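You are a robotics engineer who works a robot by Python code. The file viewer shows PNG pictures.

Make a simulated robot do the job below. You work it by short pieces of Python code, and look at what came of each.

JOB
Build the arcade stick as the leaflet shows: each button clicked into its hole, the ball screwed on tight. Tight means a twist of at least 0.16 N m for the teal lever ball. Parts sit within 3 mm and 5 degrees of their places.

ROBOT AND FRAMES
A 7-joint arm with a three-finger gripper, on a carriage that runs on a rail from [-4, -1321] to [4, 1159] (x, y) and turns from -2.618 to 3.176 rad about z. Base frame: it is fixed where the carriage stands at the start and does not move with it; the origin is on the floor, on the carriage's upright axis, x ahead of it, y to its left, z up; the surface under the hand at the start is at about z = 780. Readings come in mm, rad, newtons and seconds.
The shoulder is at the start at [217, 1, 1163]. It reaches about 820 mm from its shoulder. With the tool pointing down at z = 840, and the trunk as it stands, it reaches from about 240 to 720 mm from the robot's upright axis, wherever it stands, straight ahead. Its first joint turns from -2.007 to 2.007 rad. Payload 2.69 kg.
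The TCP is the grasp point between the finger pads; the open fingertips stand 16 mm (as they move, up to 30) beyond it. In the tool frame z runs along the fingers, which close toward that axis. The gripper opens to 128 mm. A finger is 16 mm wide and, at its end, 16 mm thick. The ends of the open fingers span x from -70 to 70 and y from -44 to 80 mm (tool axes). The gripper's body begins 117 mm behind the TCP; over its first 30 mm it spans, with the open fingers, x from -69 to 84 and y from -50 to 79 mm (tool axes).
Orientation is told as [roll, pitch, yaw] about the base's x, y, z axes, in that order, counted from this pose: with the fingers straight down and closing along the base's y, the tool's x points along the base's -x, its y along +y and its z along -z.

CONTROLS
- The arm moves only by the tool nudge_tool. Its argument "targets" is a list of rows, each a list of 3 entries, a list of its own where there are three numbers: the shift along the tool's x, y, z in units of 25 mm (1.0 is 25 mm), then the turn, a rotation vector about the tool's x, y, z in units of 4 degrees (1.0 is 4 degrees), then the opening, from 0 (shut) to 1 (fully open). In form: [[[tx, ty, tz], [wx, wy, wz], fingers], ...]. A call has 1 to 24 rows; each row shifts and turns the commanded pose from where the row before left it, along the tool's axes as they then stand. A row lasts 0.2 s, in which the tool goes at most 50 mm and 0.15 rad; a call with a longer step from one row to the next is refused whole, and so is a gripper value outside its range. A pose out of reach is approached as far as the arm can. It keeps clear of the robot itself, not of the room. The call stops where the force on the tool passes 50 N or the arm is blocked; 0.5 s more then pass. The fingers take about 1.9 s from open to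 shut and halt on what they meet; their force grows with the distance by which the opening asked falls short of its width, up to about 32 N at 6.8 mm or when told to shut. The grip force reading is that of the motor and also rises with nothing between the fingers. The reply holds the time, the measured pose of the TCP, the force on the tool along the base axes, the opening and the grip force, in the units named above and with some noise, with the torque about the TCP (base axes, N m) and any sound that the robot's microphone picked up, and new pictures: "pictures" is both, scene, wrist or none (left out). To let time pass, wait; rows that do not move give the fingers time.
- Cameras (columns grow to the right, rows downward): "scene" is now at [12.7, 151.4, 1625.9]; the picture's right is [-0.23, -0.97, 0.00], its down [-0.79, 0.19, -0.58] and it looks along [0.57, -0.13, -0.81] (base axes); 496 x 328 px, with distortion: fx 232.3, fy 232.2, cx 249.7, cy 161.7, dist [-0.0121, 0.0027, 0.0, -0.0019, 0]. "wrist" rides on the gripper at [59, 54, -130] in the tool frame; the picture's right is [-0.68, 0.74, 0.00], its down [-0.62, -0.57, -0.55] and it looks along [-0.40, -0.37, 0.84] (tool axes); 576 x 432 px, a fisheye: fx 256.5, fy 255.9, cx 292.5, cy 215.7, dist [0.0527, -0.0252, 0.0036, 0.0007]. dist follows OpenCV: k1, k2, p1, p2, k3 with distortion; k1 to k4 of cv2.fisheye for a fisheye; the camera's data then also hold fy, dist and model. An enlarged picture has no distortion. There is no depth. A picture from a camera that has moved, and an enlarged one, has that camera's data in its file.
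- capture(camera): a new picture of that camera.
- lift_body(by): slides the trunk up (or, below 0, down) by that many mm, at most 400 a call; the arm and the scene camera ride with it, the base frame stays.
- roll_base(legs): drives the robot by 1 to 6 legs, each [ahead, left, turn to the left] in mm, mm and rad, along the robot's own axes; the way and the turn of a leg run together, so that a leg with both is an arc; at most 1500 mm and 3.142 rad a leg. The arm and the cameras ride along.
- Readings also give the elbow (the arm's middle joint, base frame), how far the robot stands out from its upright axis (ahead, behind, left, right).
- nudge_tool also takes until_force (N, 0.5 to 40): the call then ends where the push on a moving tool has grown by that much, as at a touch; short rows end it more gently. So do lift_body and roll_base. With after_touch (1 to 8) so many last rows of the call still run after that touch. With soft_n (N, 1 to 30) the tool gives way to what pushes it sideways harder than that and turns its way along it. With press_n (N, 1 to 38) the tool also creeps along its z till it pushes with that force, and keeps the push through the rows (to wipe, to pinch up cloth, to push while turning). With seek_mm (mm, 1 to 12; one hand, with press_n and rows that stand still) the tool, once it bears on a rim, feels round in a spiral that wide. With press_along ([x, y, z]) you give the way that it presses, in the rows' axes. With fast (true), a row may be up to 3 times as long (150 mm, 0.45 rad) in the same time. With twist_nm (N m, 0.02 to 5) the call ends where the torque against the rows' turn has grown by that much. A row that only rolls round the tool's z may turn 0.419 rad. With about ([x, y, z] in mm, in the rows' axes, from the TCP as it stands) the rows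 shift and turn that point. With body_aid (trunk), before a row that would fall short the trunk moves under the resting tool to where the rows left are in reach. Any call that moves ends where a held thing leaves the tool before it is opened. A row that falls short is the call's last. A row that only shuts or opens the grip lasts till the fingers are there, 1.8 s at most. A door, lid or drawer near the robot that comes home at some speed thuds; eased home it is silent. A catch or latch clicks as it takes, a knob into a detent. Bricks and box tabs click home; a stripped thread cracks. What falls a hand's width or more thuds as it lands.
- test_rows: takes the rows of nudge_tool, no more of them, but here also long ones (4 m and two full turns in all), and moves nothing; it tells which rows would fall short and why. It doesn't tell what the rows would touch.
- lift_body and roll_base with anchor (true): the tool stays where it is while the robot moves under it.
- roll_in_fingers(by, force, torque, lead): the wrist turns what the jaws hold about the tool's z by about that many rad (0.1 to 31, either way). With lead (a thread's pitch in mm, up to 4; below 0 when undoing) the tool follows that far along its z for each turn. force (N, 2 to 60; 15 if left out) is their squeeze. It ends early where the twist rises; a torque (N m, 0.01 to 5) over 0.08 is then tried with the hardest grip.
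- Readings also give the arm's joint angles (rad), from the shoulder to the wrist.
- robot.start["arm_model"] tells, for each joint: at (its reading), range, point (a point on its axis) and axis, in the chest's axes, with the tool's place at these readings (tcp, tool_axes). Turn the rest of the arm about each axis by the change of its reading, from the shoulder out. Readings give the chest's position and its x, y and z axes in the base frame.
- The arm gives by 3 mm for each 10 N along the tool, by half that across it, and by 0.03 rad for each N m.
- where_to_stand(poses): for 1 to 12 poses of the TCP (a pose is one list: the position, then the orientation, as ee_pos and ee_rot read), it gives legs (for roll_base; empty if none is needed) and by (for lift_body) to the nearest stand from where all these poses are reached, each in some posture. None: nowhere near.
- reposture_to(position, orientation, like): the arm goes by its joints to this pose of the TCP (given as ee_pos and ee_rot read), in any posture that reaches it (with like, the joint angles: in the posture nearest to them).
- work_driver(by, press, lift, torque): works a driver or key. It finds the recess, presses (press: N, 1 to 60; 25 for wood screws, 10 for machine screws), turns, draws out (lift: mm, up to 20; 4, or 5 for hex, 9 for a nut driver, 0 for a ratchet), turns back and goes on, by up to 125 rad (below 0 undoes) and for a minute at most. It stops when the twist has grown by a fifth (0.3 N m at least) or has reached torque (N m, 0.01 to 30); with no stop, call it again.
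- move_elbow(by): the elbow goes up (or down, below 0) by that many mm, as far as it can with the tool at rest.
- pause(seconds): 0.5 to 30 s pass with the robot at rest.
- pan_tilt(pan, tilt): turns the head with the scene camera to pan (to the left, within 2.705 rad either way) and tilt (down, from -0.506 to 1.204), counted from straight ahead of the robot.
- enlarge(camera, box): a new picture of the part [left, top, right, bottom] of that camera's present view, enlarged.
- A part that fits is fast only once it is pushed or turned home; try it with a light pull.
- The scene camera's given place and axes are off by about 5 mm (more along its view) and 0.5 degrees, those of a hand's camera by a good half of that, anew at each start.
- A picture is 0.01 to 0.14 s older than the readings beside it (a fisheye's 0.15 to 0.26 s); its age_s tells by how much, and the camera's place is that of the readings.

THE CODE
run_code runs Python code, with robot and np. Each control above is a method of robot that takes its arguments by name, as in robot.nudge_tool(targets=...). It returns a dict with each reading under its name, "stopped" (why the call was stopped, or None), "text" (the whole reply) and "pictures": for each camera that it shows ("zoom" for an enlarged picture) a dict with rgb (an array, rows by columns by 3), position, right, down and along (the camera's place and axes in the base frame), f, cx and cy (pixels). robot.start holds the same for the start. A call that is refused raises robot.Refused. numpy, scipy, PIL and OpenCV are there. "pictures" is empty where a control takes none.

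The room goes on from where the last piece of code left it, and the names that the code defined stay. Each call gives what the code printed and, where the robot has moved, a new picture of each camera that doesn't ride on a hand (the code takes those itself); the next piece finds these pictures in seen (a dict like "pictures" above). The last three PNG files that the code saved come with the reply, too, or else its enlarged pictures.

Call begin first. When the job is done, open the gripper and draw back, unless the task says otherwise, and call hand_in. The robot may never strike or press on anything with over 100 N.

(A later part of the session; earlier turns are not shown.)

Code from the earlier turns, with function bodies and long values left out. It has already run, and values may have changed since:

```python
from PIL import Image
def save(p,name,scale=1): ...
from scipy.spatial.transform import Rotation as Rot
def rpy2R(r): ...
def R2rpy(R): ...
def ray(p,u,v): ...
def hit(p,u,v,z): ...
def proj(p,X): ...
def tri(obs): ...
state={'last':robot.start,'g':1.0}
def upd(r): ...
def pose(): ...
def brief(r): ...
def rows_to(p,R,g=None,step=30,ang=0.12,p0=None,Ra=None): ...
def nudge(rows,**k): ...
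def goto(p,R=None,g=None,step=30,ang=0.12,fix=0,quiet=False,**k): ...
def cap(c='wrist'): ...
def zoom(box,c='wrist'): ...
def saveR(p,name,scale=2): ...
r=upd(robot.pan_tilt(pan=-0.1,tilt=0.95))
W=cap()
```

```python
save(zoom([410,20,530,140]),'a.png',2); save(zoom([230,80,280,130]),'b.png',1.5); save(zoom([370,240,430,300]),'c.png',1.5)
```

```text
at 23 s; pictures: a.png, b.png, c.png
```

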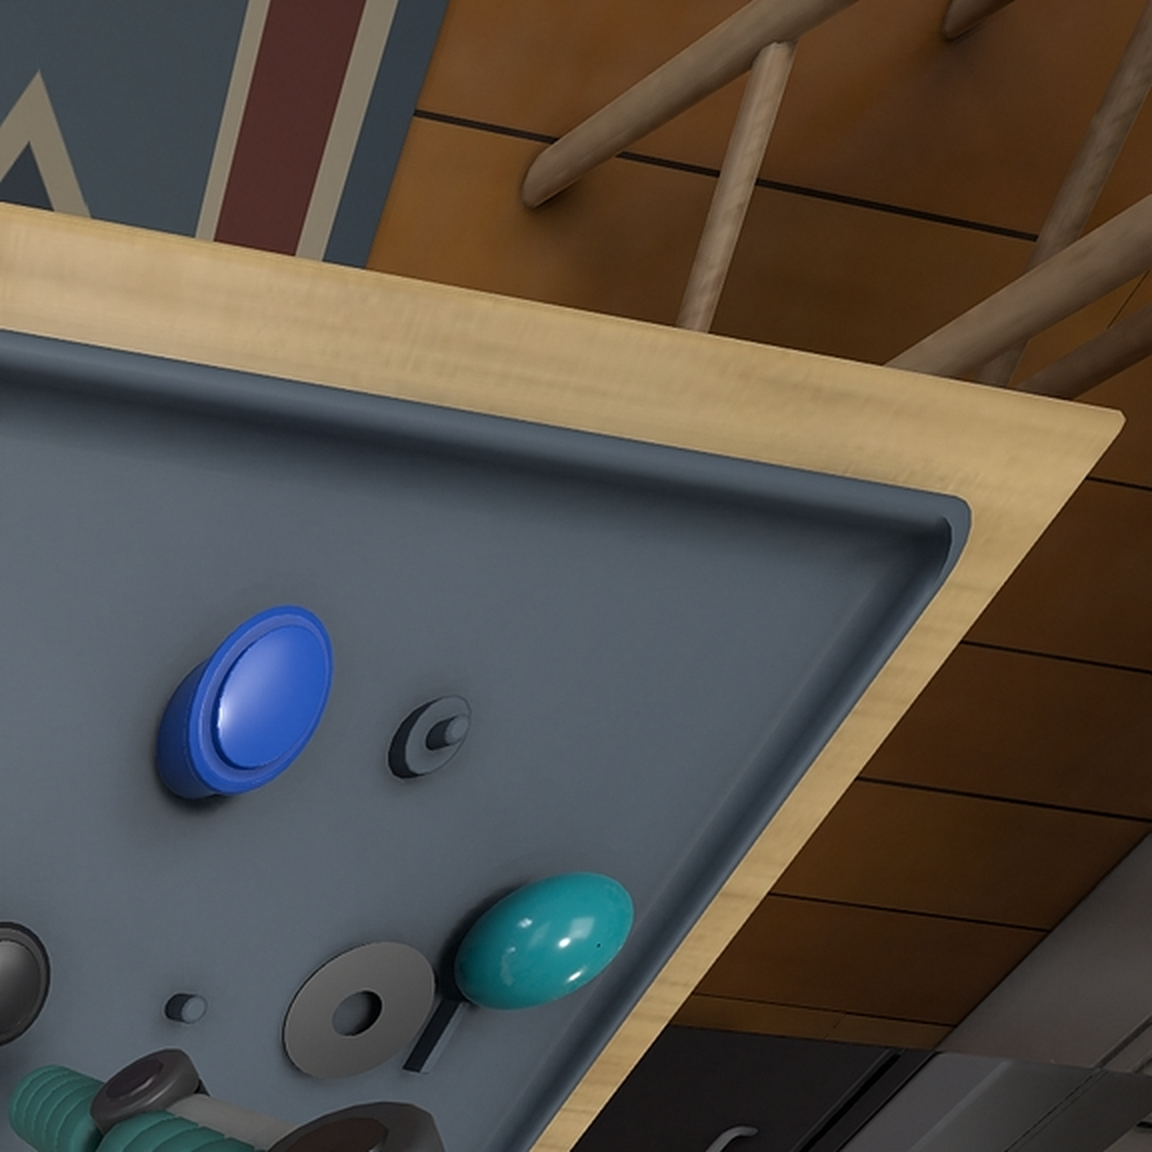

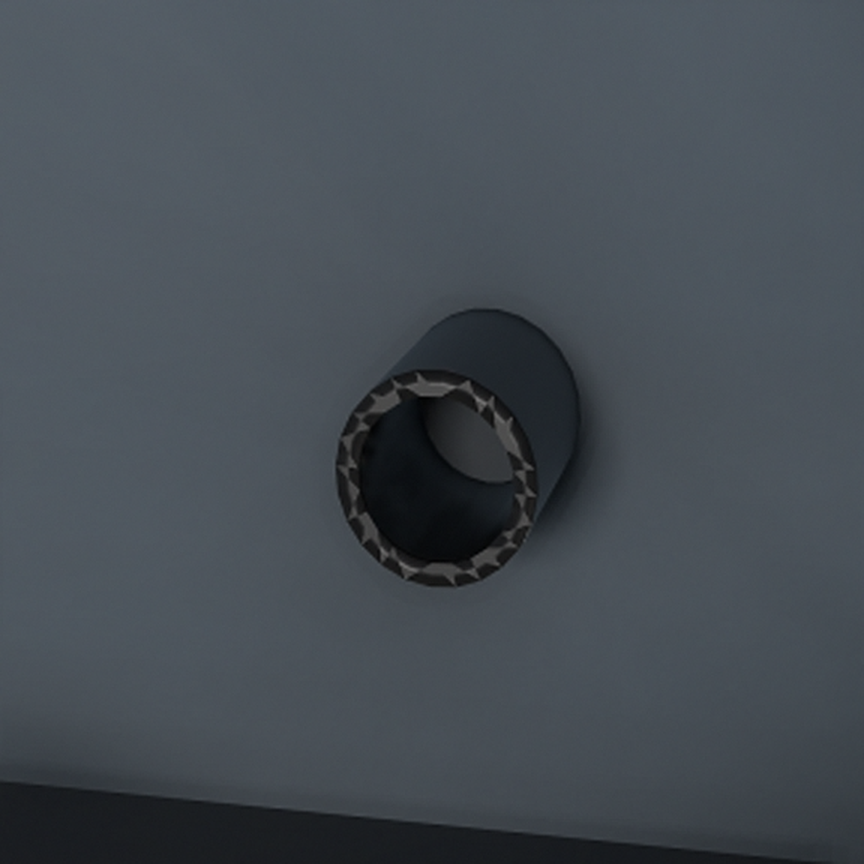

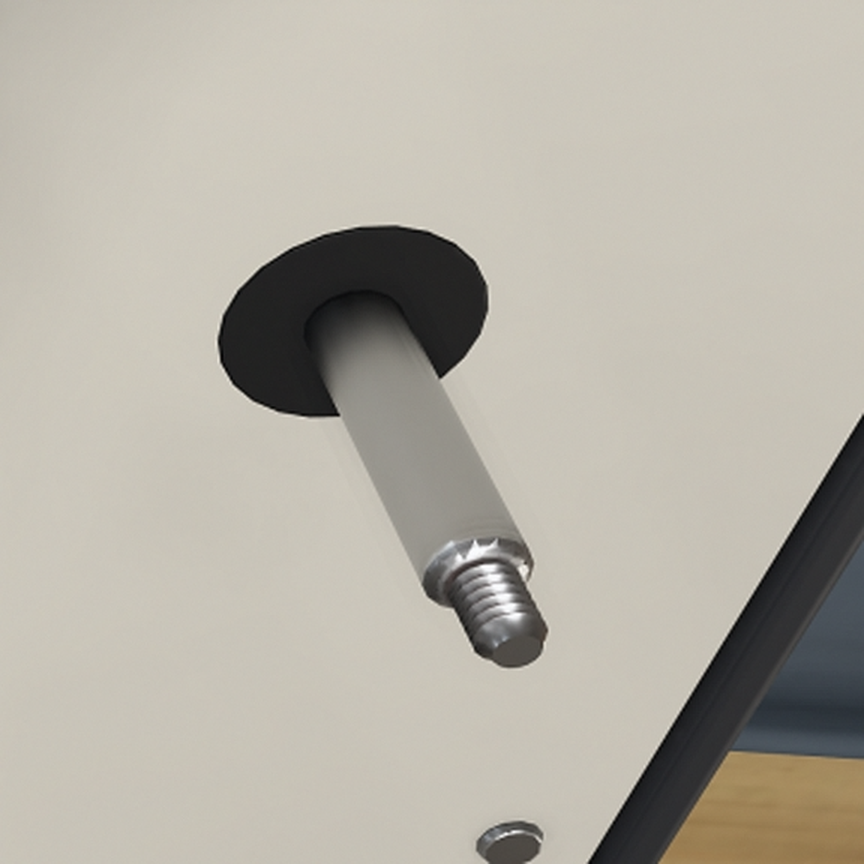

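```python
views=[]
def look(p,rpy,name=None):
    goto(p,rpy,quiet=True)
    r=upd(robot.pause(seconds=0.5))
    rr=robot.capture(camera='wrist'); W=rr['pictures']['wrist']; W['ee']=(np.array(r['ee_pos']),rpy2R(r['ee_rot'])); views.append(W)
    if name: save(W,name,2)
    brief(r); return W
W=look([620,120,930],[0,0,-2.3])
W=look([630,-30,930],[0,0,-2.3],'a.png')
W=look([690,-50,930],[0,0,-0.75],'b.png')
W=look([690,-20,930],[0,0,0.8],'c.png')
print(robot.capture(camera='wrist').keys())
```

```text
pos [619.2, 122.6, 930.8] rot [0.005, 0.001, -2.304] F [-0.2, -0.2, 0.1] T [0.0, 0.01, 0.02] gap 128.1 grip 0.0 stop None
pos [630.6, -30.1, 927.4] rot [0.001, 0.001, -2.292] F [1.0, -0.4, 0.8] T [0.0, -0.02, 0.01] gap 128.1 grip 0.0 stop None
pos [689.4, -51.3, 930.9] rot [-0.004, 0.004, -0.755] F [0.3, 0.9, 0.1] T [-0.01, -0.02, -0.01] gap 128.1 grip 0.1 stop None
pos [691.5, -20.1, 930.5] rot [-0.002, -0.004, 0.808] F [-1.0, -0.3, -0.3] T [0.02, -0.01, 0.06] gap 128.1 grip 0.1 stop None
dict_keys(['stopped', 'text', 'taken', 'pictures'])
at 33 s; pictures: scene, a.png, b.png, c.png
```

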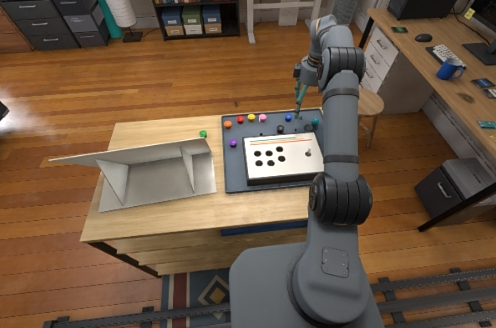

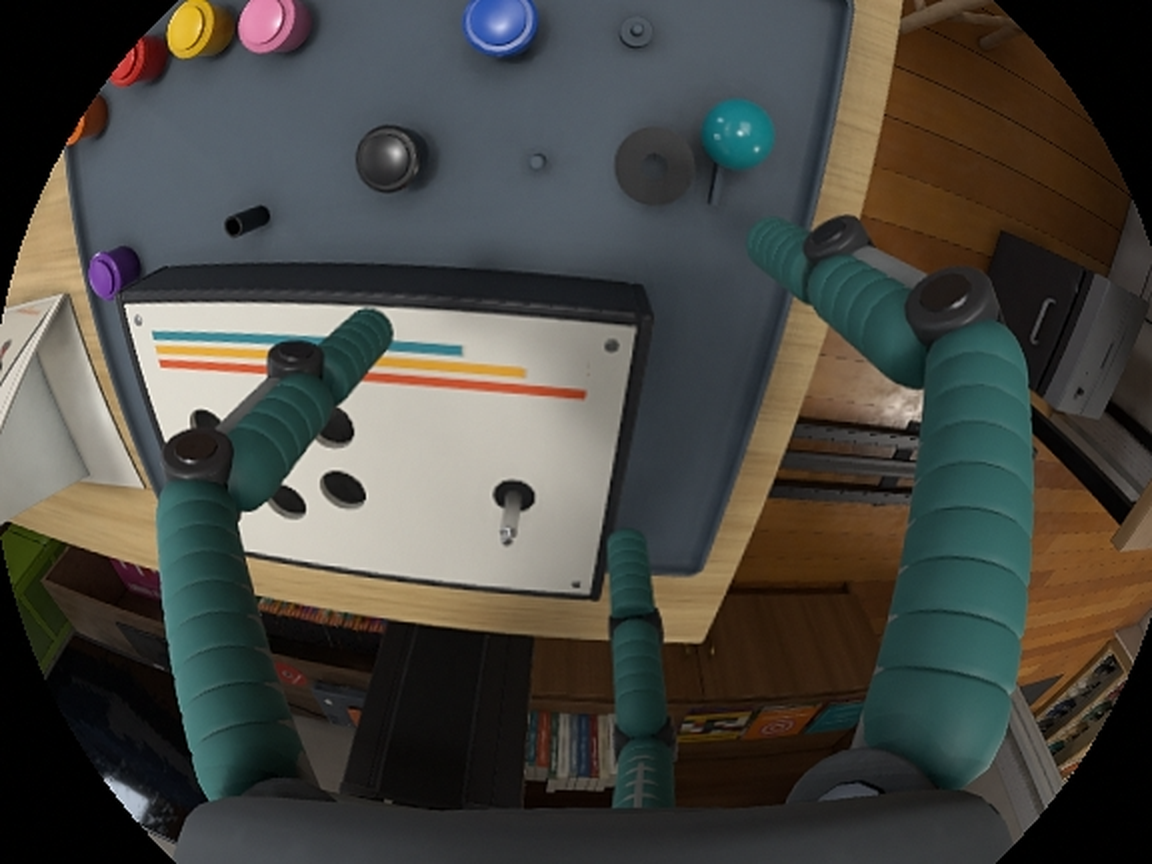

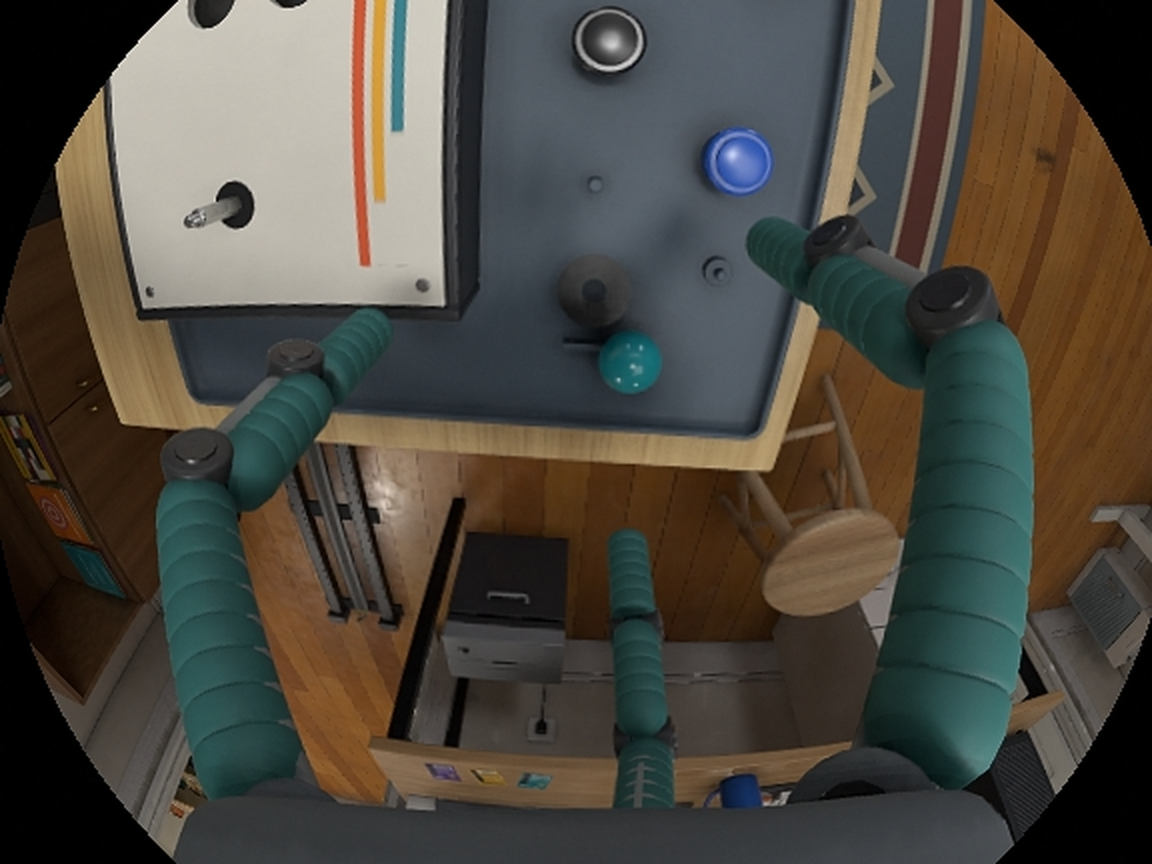

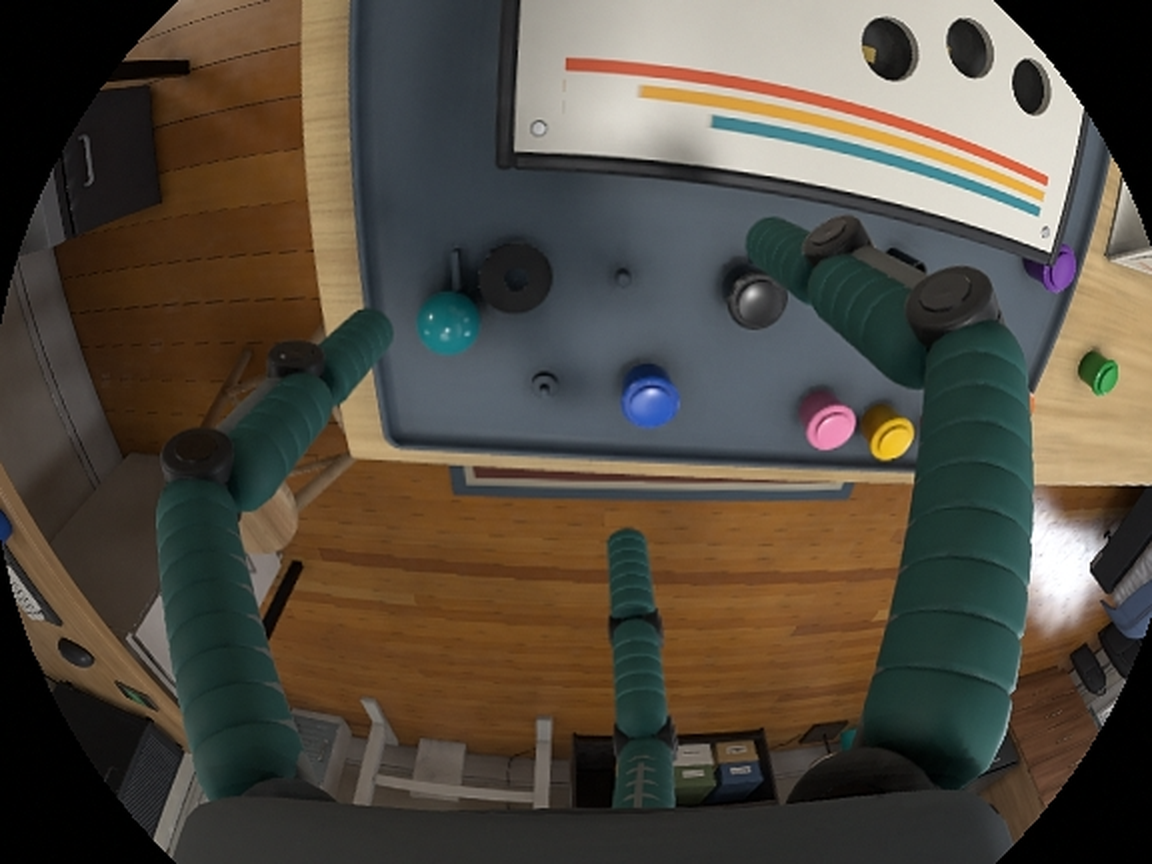

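```python
print(robot.capture(camera='wrist')['text'])
Zb=zoom([205,115,285,185]); save(Zb,'a.png',2)
A,B,C=views[1:4]
def T(*o): return tri([(p,u/2-0.25,v/2-0.25) for p,u,v in o])
print('ball',T((A,738,134),(B,630,362),(C,449,323)))
print('washer',T((A,654,166),(B,595,291),(C,515,277)))
print('pin',T((A,537,161),(B,595,184),(C,623,277)))
print('peg',T((A,637,30),(B,719,272),(C,544,388)))
print('screw',T((A,611,345),(B,422,285),(C,539,128)))
print('blue',T((A,500,17),(B,739,161),(C,650,403)))
print('rib end',T((A,713,204),(B,565,344),(C,457,249)))
print('shaft top',T((A,507,541),(B,190,221)))
print('shaft base',T((A,514,496),(B,235,205)))
```

```text
taken
ball (array([719.75, -96.74, 790.29]), [0.33, 0.34, 0.4])
washer (array([695.71, -59.7 , 775.53]), [0.77, 0.85, 0.48])
pin (array([691.33,   1.69, 777.45]), [0.46, 0.14, 0.44])
peg (array([766.57, -41.2 , 776.42]), [0.24, 0.29, 0.29])
screw (array([611.27, -44.41, 829.2 ]), [0.29, 0.17, 0.31])
blue (array([763.24,  24.13, 793.85]), [0.73, 0.68, 0.42])
rib end (array([680.14, -93.98, 776.19]), [0.56, 1.21, 0.86])
shaft top (array([511.79,  -0.07, 867.9 ]), [0.5, 0.5])
shaft base (array([512.69,   0.01, 832.26]), [0.2, 0.2])
at 33 s; pictures: a.png
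```

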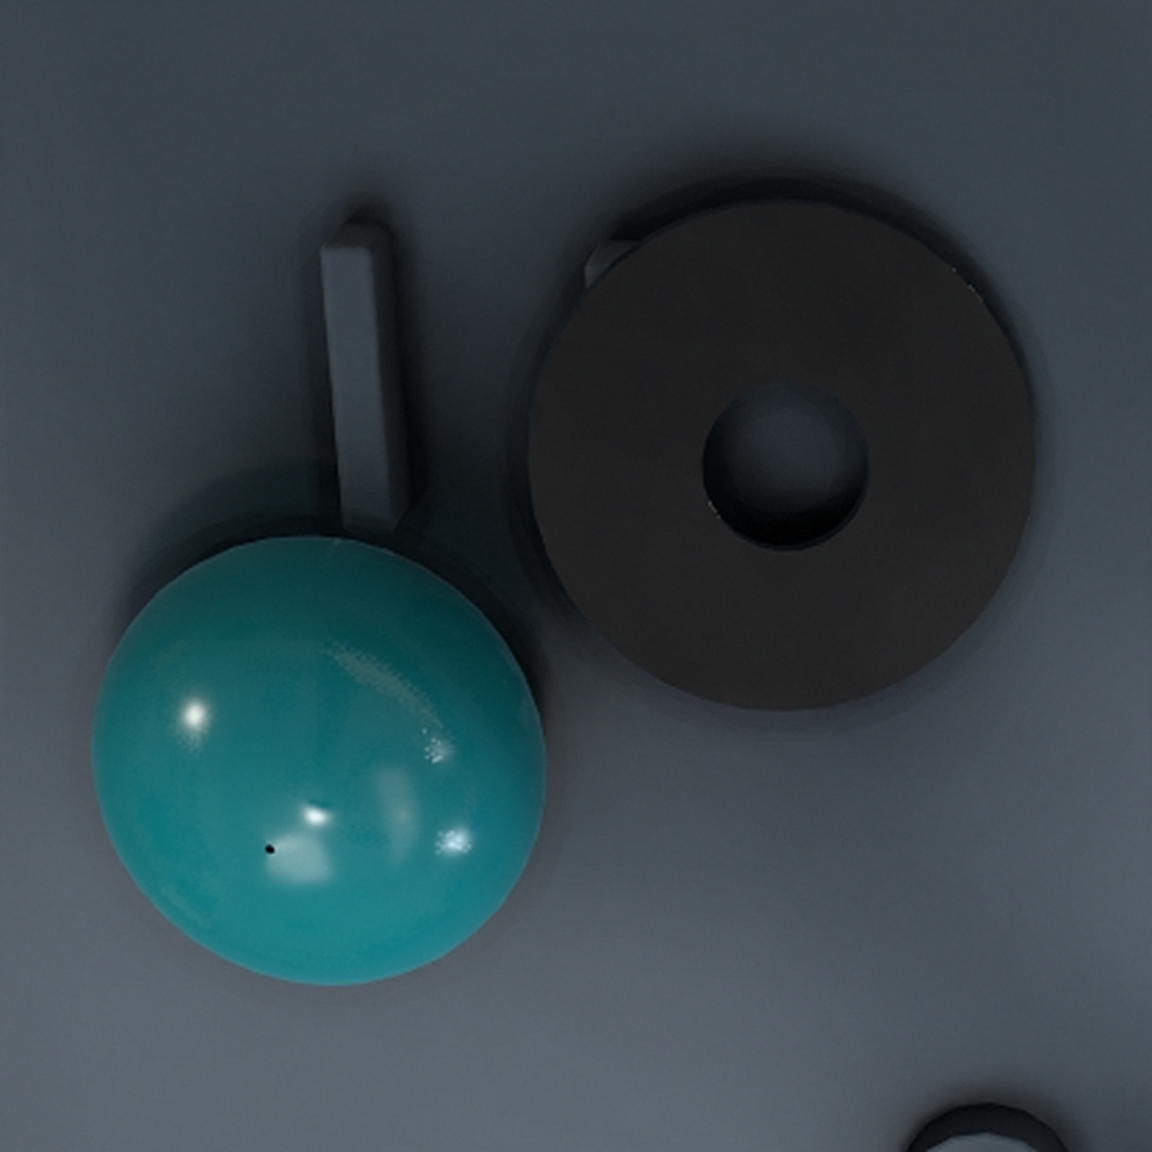

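```python
for i in range(5):
    p=cap(); print(p['position'],np.round(p['along'],4).tolist(),np.round(p['right'],4).tolist())
for i in range(5):
    r=upd(robot.pause(seconds=0.5)); brief(r)
p,R=pose(); W=cap()
print(R.T@(W['position']-p), R.T@W['right'],R.T@W['down'],R.T@W['along'])
print(r['text'])
```

```text
[ 610.6  -25.1 1061.2] [0.55, 0.035, -0.8344] [-0.0638, 0.9979, -0.0002]
[ 610.6  -25.1 1061.2] [0.55, 0.035, -0.8344] [-0.0638, 0.9979, -0.0002]
[ 610.6  -25.1 1061.2] [0.55, 0.035, -0.8344] [-0.0638, 0.9979, -0.0002]
[ 610.6  -25.1 1061.2] [0.55, 0.035, -0.8344] [-0.0638, 0.9979, -0.0002]
[ 610.6  -25.1 1061.2] [0.55, 0.035, -0.8344] [-0.0638, 0.9979, -0.0002]
pos [691.4, -20.1, 930.4] rot [-0.003, -0.004, 0.803] F [-0.4, 0.4, 0.3] T [0.02, 0.05, -0.03] gap 128.1 grip 0.1 stop None
pos [691.4, -20.1, 930.5] rot [-0.003, -0.004, 0.803] F [0.1, -0.2, -0.4] T [0.0, 0.05, 0.0] gap 128.1 grip 0.0 stop None
pos [691.4, -20.1, 930.5] rot [-0.003, -0.004, 0.803] F [-0.2, 0.2, 0.2] T [-0.02, 0.0, -0.01] gap 128.1 grip 0.2 stop None
pos [691.4, -20.1, 930.5] rot [-0.003, -0.004, 0.803] F [-0.1, -0.3, -0.5] T [-0.01, 0.0, 0.03] gap 128.1 grip 0.1 stop None
pos [691.4, -20.1, 930.5] rot [-0.003, -0.004, 0.803] F [0.0, -0.2, 0.1] T [-0.01, 0.0, 0.0] gap 128.1 grip 0.1 stop None
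[  59.19   54.41 -131.1 ] [-0.67  0.74  0.  ] [-0.62 -0.56 -0.55] [-0.4  -0.37  0.84]
t: 35.3
ee_pos: [691.4, -20.1, 930.5]
ee_rot: [-0.003, -0.004, 0.803]
ft_force: [0.0, -0.2, 0.1]
mean force: [-0.06, -0.11, -0.03]
ft_torque: [-0.01, 0.0, 0.0]
finger_gap: 128.1
grip_force: 0.1
joint angles: [0.325, -0.148, 0.955, 0.894, -0.447, 1.534, -1.431]
elbow: [460.6, 19.4, 1240.8]
trunk travel left (down, up): [-719.0, 271.0]
robot x, y, heading: [-2.9, 115.6, 0.01]
stands out: [777.0, 219.0, 1254.0, 1647.0]
chest position: [1.3, 115.9, 1103.7]
chest axes: [[1.0, 0.0014, 0.0], [-0.0014, 1.0, 0.0], [0.0, 0.0, 1.0]]
head pan, tilt: [-0.099, 0.949]
at 35 s; pictures: scene
```

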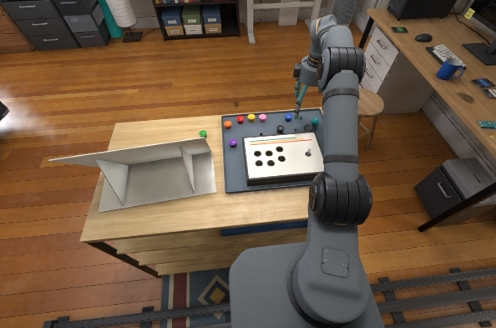

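```python
def camR(W): return np.stack([W['right'],W['down'],W['along']],1)
Rc0=None
for W in views:
    p,R=W['ee']; Rc=R.T@camR(W)
    if Rc0 is None: Rc0=Rc
    print(R.T@(W['position']-p), Rot.from_matrix(Rc@Rc0.T).as_rotvec()*1000)
print(np.round(Rc0,4).tolist())
```

```text
[  59.6    55.02 -129.97] [ 0. -0. -0.]
[  58.62   53.63 -132.29] [-0.43 -0.1   5.35]
[  59.21   56.3  -131.69] [-1.39 -1.14  0.37]
[  58.99   54.77 -131.05] [-0.63  1.42  4.23]
[[-0.6743, -0.6178, -0.4048], [0.7386, -0.5633, -0.3706], [0.0009, -0.5487, 0.836]]
at 35 s; pictures: none, as the robot has not moved
```

```python
hv=[]
hv.append(look([560,170,930],[0,0,0.8],'a.png'))
hv.append(look([545,160,900],[0,0,0.0]))
hv.append(look([535,150,920],[0,0,-0.8],'b.png'))
hv.append(look([520,160,900],[0,0,-1.6]))
hv.append(look([505,180,920],[0,0,-2.4],'c.png'))
```

```text
pos [561.0, 169.2, 930.6] rot [0.002, 0.001, 0.803] F [0.2, -0.2, 0.3] T [-0.02, 0.02, 0.01] gap 128.1 grip 0.0 stop None
pos [543.8, 161.8, 898.9] rot [0.003, 0.002, 0.001] F [0.0, 0.1, 0.6] T [0.02, 0.01, -0.03] gap 128.1 grip 0.0 stop None
pos [535.9, 148.1, 919.0] rot [-0.003, -0.002, -0.805] F [-0.3, 0.3, 0.8] T [-0.02, -0.01, -0.03] gap 128.1 grip 0.1 stop None
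pos [520.2, 161.6, 899.5] rot [0.0, 0.001, -1.599] F [0.5, 0.6, 0.5] T [0.0, -0.01, -0.02] gap 128.1 grip 0.1 stop None
pos [504.2, 178.5, 922.1] rot [0.004, 0.004, -2.399] F [1.0, -0.8, -0.8] T [0.01, -0.03, -0.03] gap 128.1 grip 0.2 stop None
at 47 s; pictures: scene, a.png, b.png, c.png
```

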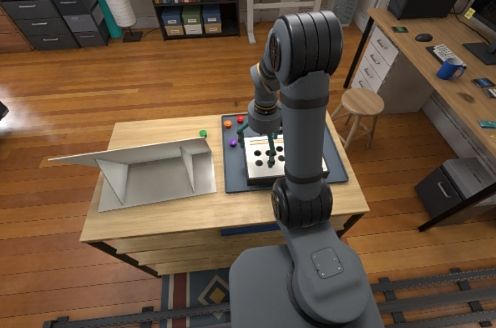

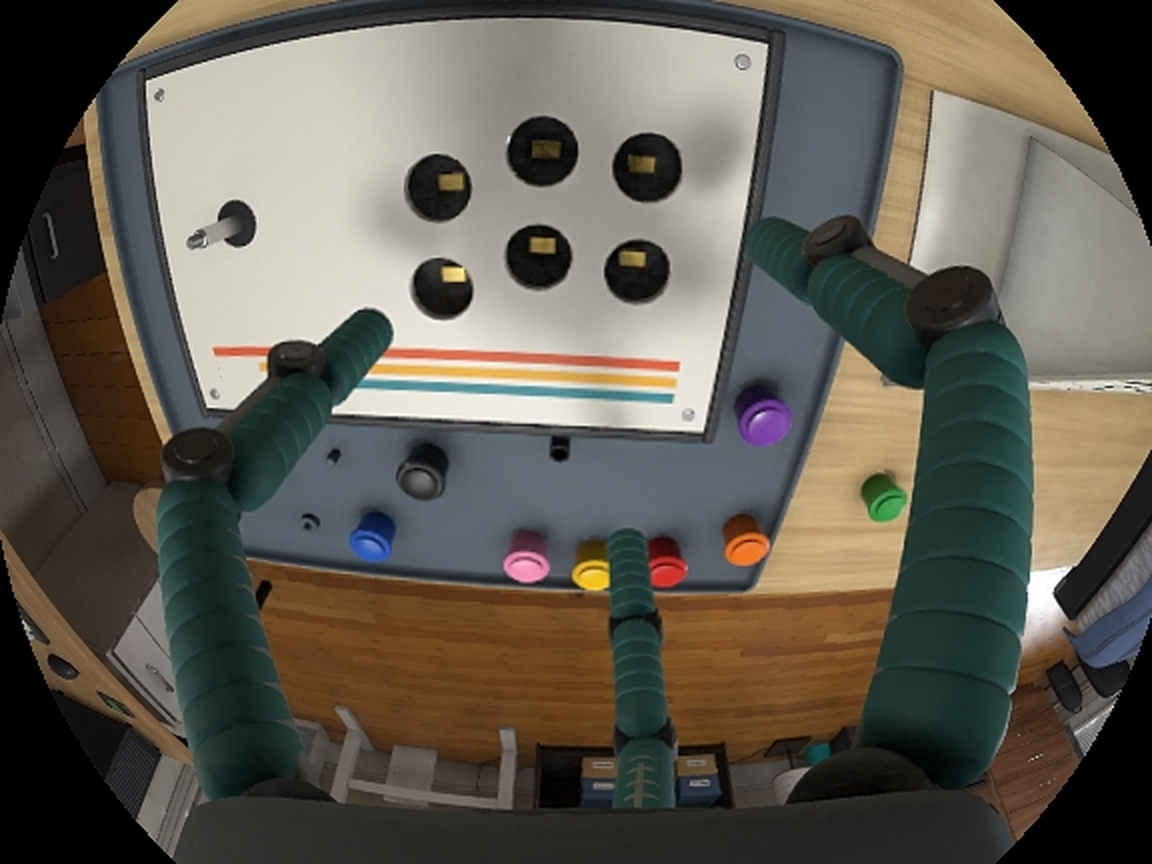

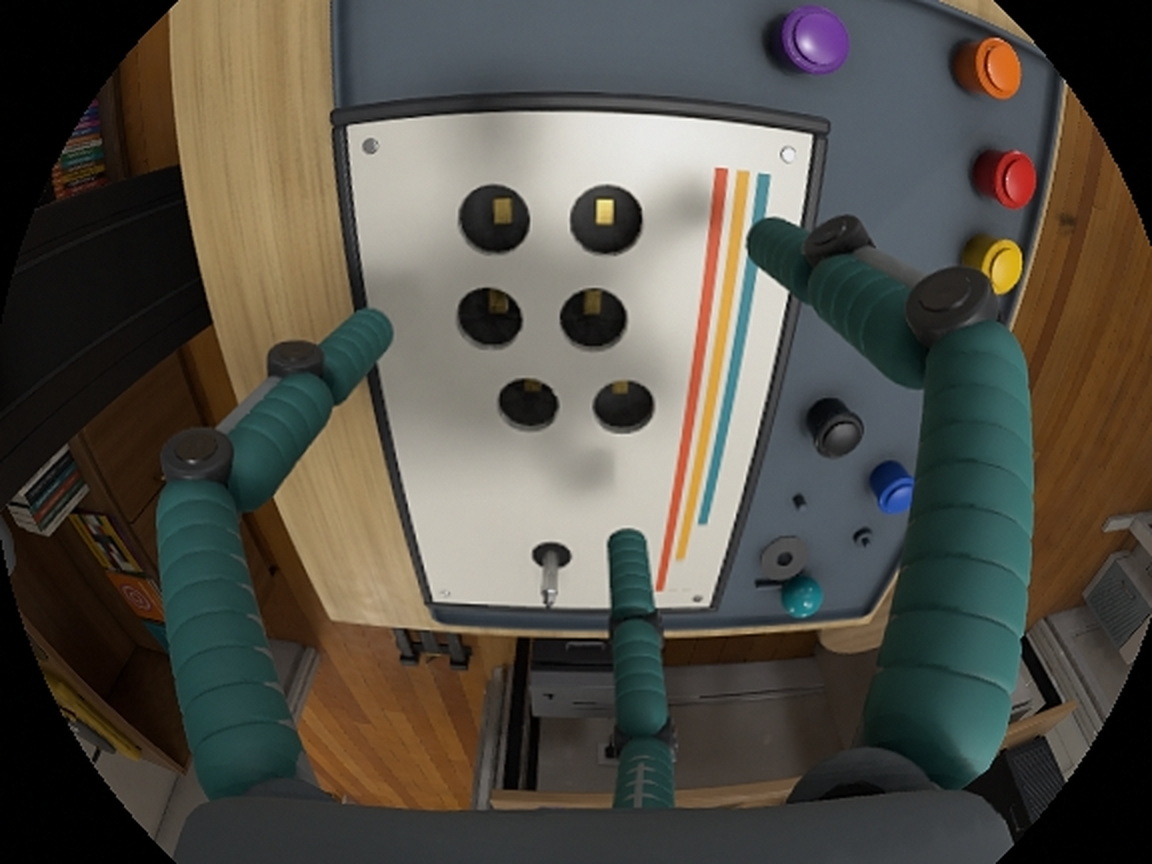

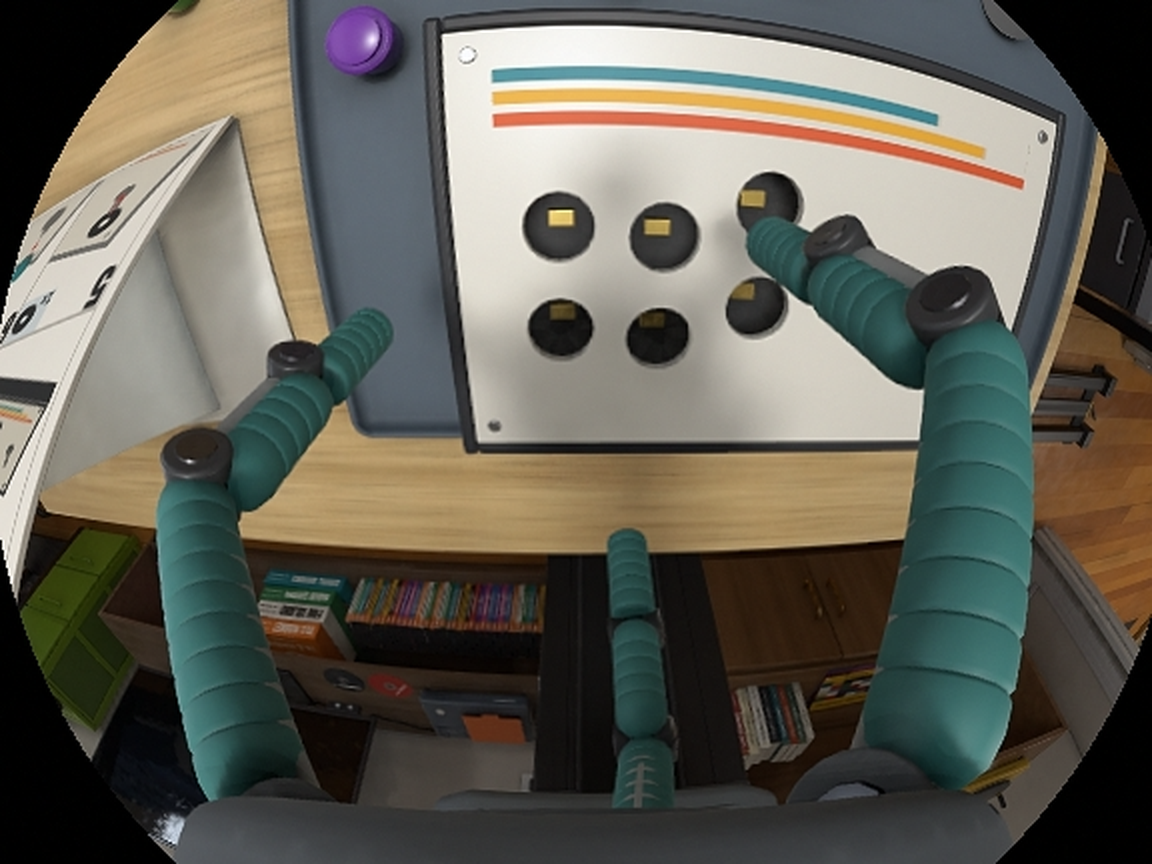

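```python
from scipy.ndimage import map_coordinates, gaussian_filter
from scipy.optimize import least_squares
def rays(p,uv):
    uv=np.atleast_2d(uv).astype(float)
    if p.get('model')=='fisheye':
        xd=np.stack([(uv[:,0]-p['cx'])/p['f'],(uv[:,1]-p['cy'])/p['fy']],1); thd=np.linalg.norm(xd,axis=1); th=thd.copy(); k=p['dist']
        for _ in range(10):
            th-=(th*(1+k[0]*th**2+k[1]*th**4+k[2]*th**6+k[3]*th**8)-thd)/(1+3*k[0]*th**2+5*k[1]*th**4+7*k[2]*th**6+9*k[3]*th**8)
        d=np.c_[xd/np.maximum(thd,1e-9)[:,None]*np.sin(th)[:,None],np.cos(th)]
    else:
        d=np.c_[(uv[:,0]-p['cx'])/p['f'],(uv[:,1]-p['cy'])/p['f'],np.ones(len(uv))]; d/=np.linalg.norm(d,axis=1)[:,None]
    return d  # camera frame
names=['green','purple','yellow','orange','blue','red']
H0={}
for n,a,b in zip(names,[(438,187),(542,150),(647,167),(442,288),(539,257),(637,270)],[(528,404),(490,318),(494,219),(623,406),(594,319),(606,219)]):
    X,e=T((hv[0],*a),(hv[2],*b)); H0[n]=X; print(n,X,e)
def hole_edge(W,c,r=15,n=72,frac=0.75):
    g=W['rgb'].astype(float); gray=g.mean(2); pts=[]
    rs=np.arange(r+4.5,r-4.5,-0.05)
    for a in np.linspace(0,2*np.pi,n,endpoint=False):
        P=np.c_[c[0]+rs*np.cos(a),c[1]+rs*np.sin(a),np.full(len(rs),c[2])]; uv=proj(W,P)
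        if uv.min()<2 or uv[:,0].max()>gray.shape[1]-3 or uv[:,1].max()>gray.shape[0]-3: continue
        v=map_coordinates(gray,[uv[:,1],uv[:,0]],order=1); rr=map_coordinates(g[...,0],[uv[:,1],uv[:,0]],order=1)
        w=v[:20].mean()
        if w<90 or rr[:20].mean()<0.95*w: continue
        idx=np.where(v<frac*w)[0]
        if len(idx)==0 or idx[0]<22: continue
        pts.append(uv[idx[0]])
    return np.array(pts)
zp=np.mean([h[2] for h in H0.values()])
E=[]
for vi,W in enumerate(hv):
    for hi,n in enumerate(names):
        pts=hole_edge(W,[*H0[n][:2],zp])
        if len(pts)>55: E.append((vi,hi,rays(W,pts)))
print(len(E),[(a,b) for a,b,_ in E])
tc0=np.array([59.,54,-130.5])
def cam_of(W,x,mode):
    if mode=='cam':
        Rc=camR(W); Rt=Rc@Rc0.T; return W['position']+Rt@x[:3], Rt@Rot.from_rotvec(x[3:6]/1000).as_matrix()@Rc0
    p,R=W['ee']; return p+R@(tc0+x[:3]), R@Rot.from_rotvec(x[3:6]/1000).as_matrix()@Rc0
def res(x,mode):
    out=[]
    for vi,hi,d in E:
        o,Rc=cam_of(hv[vi],x,mode); D=d@Rc.T; P=o+D*((x[6]-o[2])/D[:,2])[:,None]
        out.append(np.linalg.norm(P[:,:2]-x[8+2*hi:10+2*hi],axis=1)-x[7])
    out.append(x[:3]/3*1); out.append(x[3:6]/5*1)
    return np.concatenate(out)
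for mode in('cam','ee'):
    x0=np.r_[np.zeros(6),zp,15,np.concatenate([H0[n][:2] for n in names])]
    s=least_squares(res,x0,args=(mode,),loss='soft_l1',f_scale=0.5); print(mode,s.x[:8],s.x[8:].reshape(-1,2).tolist(),np.std(s.fun))
```

```text
green [506.86  99.99 828.98] [0.76, 0.76]
purple [490.21 145.87 828.65] [1.07, 1.07]
yellow [494.45 191.72 828.93] [0.72, 0.72]
orange [554.65 100.49 830.14] [0.5, 0.5]
blue [538.43 146.5  830.36] [0.75, 0.75]
red [542.24 191.97 828.49] [0.6, 0.6]
29 [(0, 0), (0, 1), (0, 2), (0, 3), (0, 4), (0, 5), (1, 0), (1, 1), (1, 2), (1, 3), (1, 4), (1, 5), (2, 0), (2, 1), (2, 2), (2, 3), (2, 4), (2, 5), (3, 0), (3, 1), (3, 2), (3, 3), (3, 4), (3, 5), (4, 0), (4, 1), (4, 2), (4, 4), (4, 5)]
cam [ -2.74  -2.3    0.49  -5.89  -2.59  32.75 840.83  14.8 ] [[506.5086256595006, 104.14688572170408], [492.2099513933118, 148.42831998677818], [497.6406154145494, 191.7257120350505], [552.0742179112743, 102.48685890861405], [537.6986837712273, 146.73378519120618], [543.1576384185096, 190.16712108366127]] 0.4309363505031585
ee [   1.48   -4.37 -108.65   -4.64    4.35  -69.83  938.99   15.5 ] [[513.3592787680766, 97.88332779977277], [493.5547430202616, 142.3934523072979], [494.37351802927685, 188.174672008875], [560.9164455183328, 101.34206165171734], [541.1239222507431, 145.68822689480137], [541.9728532961684, 191.56591347147332]] 0.9483604944079529
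at 47 s; pictures: none, as the robot has not moved
```

```python
def res2(x,mode,nv):
    out=[]; dv=x[20:].reshape(nv,6)
    for vi,hi,d in E:
        o,Rc=cam_of(hv[vi],x,mode); o=o+dv[vi,:3]; Rc=Rot.from_rotvec(dv[vi,3:]/1000).as_matrix()@Rc
        D=d@Rc.T; t=((x[6]-o[2])/D[:,2]); P=o+D*t[:,None]
        out.append((np.linalg.norm(P[:,:2]-x[8+2*hi:10+2*hi],axis=1)-x[7])/t*256/0.2/3)
    out+= [x[:3]/2,x[3:6]/4,dv[:,:3].ravel()/0.7,dv[:,3:].ravel()/2.5]
    return np.concatenate(out)
for mode in('cam','ee'):
    x0=np.r_[np.zeros(6),zp,15,np.concatenate([H0[n][:2] for n in names]),np.zeros(30)]
    s=least_squares(res2,x0,args=(mode,5)); print(mode,s.cost,s.x[:8],'\n',s.x[8:20].reshape(-1,2),'\n',s.x[20:].reshape(-1,6),np.std(s.fun[:-36])*0.6)
    globals()['fit_'+mode]=s.x
```

```text
cam 207.82980319463888 [ -1.05  -1.55  -0.     2.33  -1.03   0.44 838.58  15.02] 
 [[507.84 102.18]
 [491.8  146.65]
 [495.91 190.87]
 [554.12 102.09]
 [538.09 146.53]
 [542.12 190.76]] 
 [[ 0.51 -0.26 -0.39  1.39  2.93 -0.41]
 [-0.3   0.07 -0.71  0.55  0.9  -0.44]
 [ 0.56  0.44  0.46  0.43  1.27 -1.02]
 [-0.67  0.22  0.15 -1.    2.3   0.56]
 [-0.1  -0.45  0.49 -0.46  2.93  1.14]] 0.26560394767440393
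ee 205.92859655609854 [ -0.8   -1.16  -0.06   1.08  -0.38   0.07 836.    15.14] 
 [[508.12 101.21]
 [491.83 145.97]
 [495.84 190.54]
 [554.74 101.29]
 [538.46 145.99]
 [542.38 190.56]] 
 [[ 0.05 -0.41  0.04  0.92  3.46 -0.37]
 [ 0.38 -0.14 -0.89  0.79 -0.57 -0.18]
 [ 0.08  1.05  0.99  0.78  2.16  0.21]
 [-0.31 -0.53  0.38 -1.95  1.87  0.44]
 [-0.21  0.03 -0.51  0.19  2.03 -0.13]] 0.2637661486790779
at 47 s; pictures: none, as the robot has not moved
```

```python
goto([590,60,900],[0,0,0.0])
def grip(g,n=1):
    r=nudge([[[0,0,0],[0,0,0],float(g)]]*n); brief(r); return r
grip(0.5); Wg50=cap()
grip(0.26); Wg26=cap(); save(Wg26,'a.png',2)
r=robot.enlarge(camera='scene',box=[235,95,325,185]); save(r['pictures']['zoom'],'c.png',2)
grip(0.0); Wg0=cap(); save(Wg0,'b.png',2)
```

```text
pos [589.4, 61.4, 900.2] rot [0.001, 0.001, -0.002] F [0.5, 0.0, 0.2] T [0.0, -0.03, 0.0] gap 128.1 grip 0.1 stop None
pos [589.5, 61.7, 900.2] rot [0.001, 0.001, 0.0] F [0.1, 0.7, 0.8] T [-0.01, 0.0, -0.03] gap 63.8 grip 0.2 stop None
pos [589.4, 61.7, 900.2] rot [0.001, 0.001, 0.0] F [-0.4, -0.2, -0.8] T [0.01, -0.02, -0.02] gap 32.6 grip 0.1 stop None
pos [589.4, 61.7, 900.2] rot [0.001, 0.001, 0.0] F [-0.2, -0.6, 0.1] T [0.02, 0.01, 0.02] gap 2.7 grip 25.8 stop None
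at 55 s; pictures: scene, a.png, c.png, b.png
```

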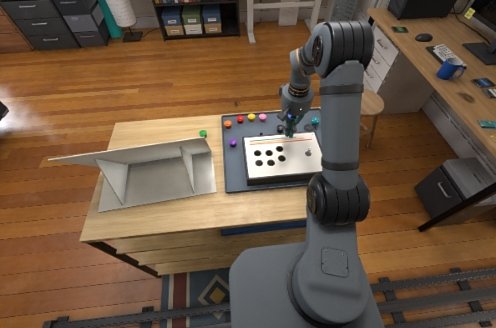

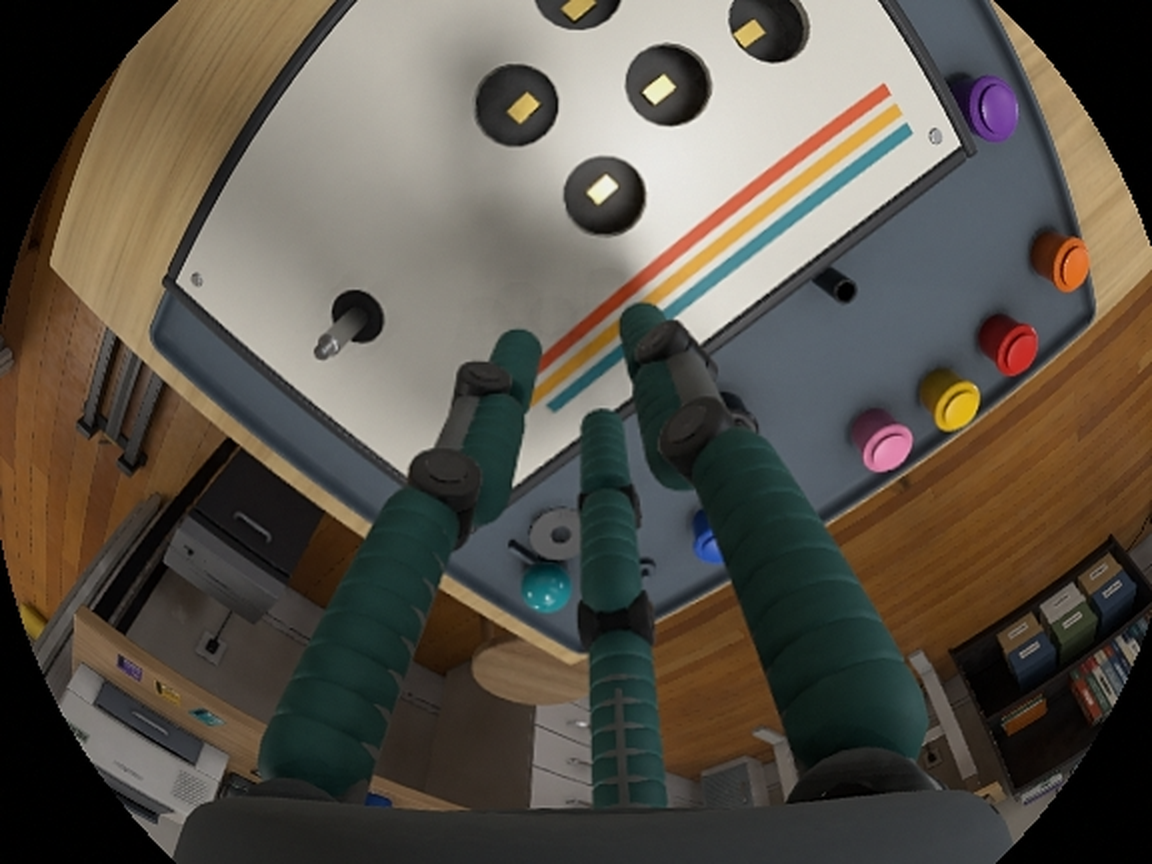

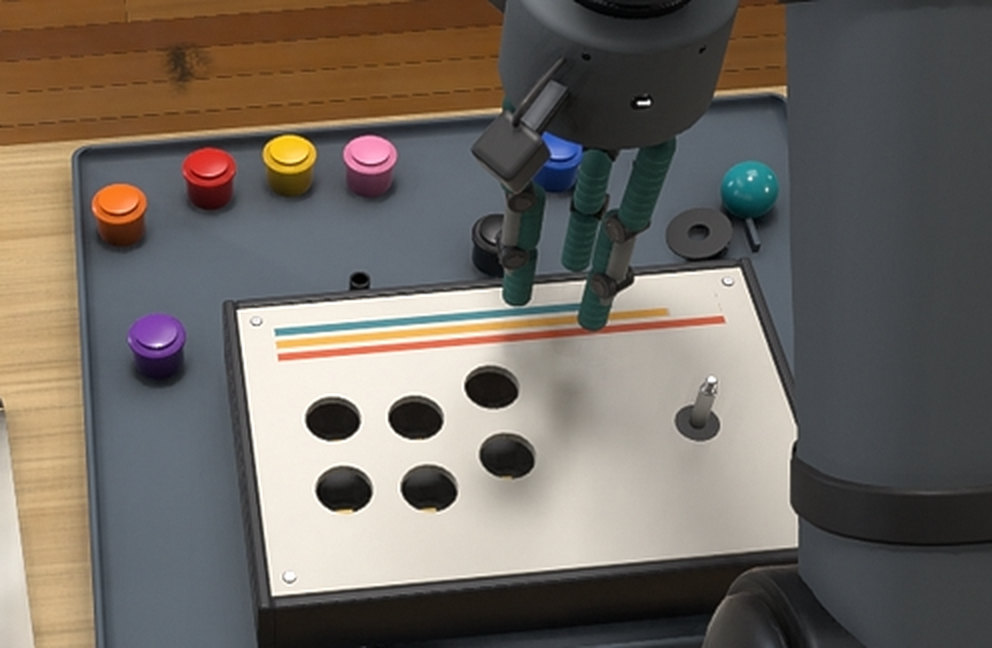

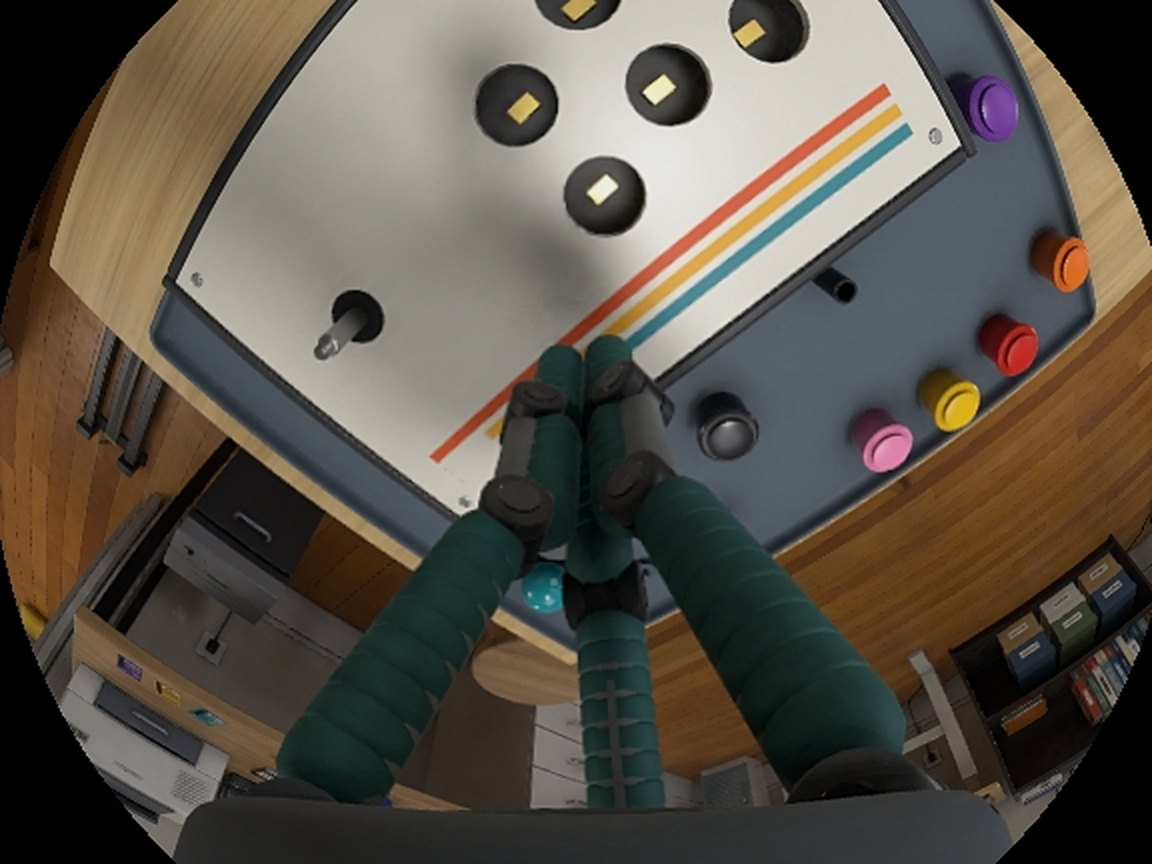

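```python
def down(d,f=3,step=2.0,**k):
    n=int(np.ceil(abs(d)/step)); r=None
    p,R=pose(); v=R.T@np.array([0,0,-d/n])/25
    while n>0:
        m=min(n,24); n-=m
        r=nudge([[list(v),[0,0,0],state['g']]]*m,until_force=f,**k)
        if r['stopped']: break
    return r
def up(d,step=15,quiet=True):
    p,R=pose(); return goto(p+[0,0,d],R,step=step,quiet=quiet)
def settle(t=0.5):
    r=upd(robot.pause(seconds=t)); return r
for g in (0.26,0.05,0.4):
    grip(g); goto([570,50,874],[0,0,0],quiet=True)
    r=down(25,f=2.5,step=1.2); print(r['text'] if g==0.26 else ''); r=settle(); print(g,r['ee_pos'],r['mean force'])
    if g==0.26: Wt=cap(); save(zoom([230,120,350,240]),'a.png',1.5)
    up(15)
```

```text
pos [589.4, 61.7, 900.2] rot [0.001, 0.001, 0.0] F [0.6, 0.2, -0.1] T [0.02, 0.0, -0.01] gap 33.2 grip 0.7 stop None
t: 58.4
ee_pos: [569.1, 48.4, 870.7]
ee_rot: [0.001, 0.001, 0.0]
ft_force: [-0.5, -1.0, 0.3]
ft_torque: [-0.02, 0.02, -0.04]
finger_gap: 33.2
grip_force: 0.0
joint angles: [0.33, -0.284, 0.616, 1.89, -0.192, 0.74, -0.236]
elbow: [402.8, 58.6, 1317.7]
joints allow a turn about the tool's z of: [3.491, -2.793]
trunk travel left (down, up): [-719.0, 271.0]
robot x, y, heading: [-2.9, 115.6, 0.01]
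stands out: [639.0, 219.0, 1254.0, 1647.0]
chest position: [0.8, 115.2, 1101.6]
chest axes: [[1.0, 0.0014, 0.0001], [-0.0014, 1.0, 0.0], [-0.0001, 0.0, 1.0]]
head pan, tilt: [-0.099, 0.949]
stopped in row 6: the force on the tool changed by as much as was asked; the commanded pose now lies on the row's line, as far along as the tool got
0.26 [569.2, 48.4, 870.7] [-0.08, 0.07, 0.42]
pos [570.3, 49.5, 885.2] rot [0.001, 0.001, -0.002] F [-0.8, -0.2, -0.4] T [-0.01, 0.0, -0.02] gap 6.3 grip 0.1 stop None

0.05 [569.5, 47.3, 866.9] [-0.02, 0.26, 0.32]
pos [570.3, 49.7, 882.2] rot [0.001, 0.001, -0.002] F [0.2, 0.3, -0.2] T [0.01, -0.05, 0.0] gap 51.8 grip 0.4 stop None

0.4 [571.3, 50.1, 871.1] [0.47, 0.14, 0.12]
at 69 s; pictures: scene, a.png
```

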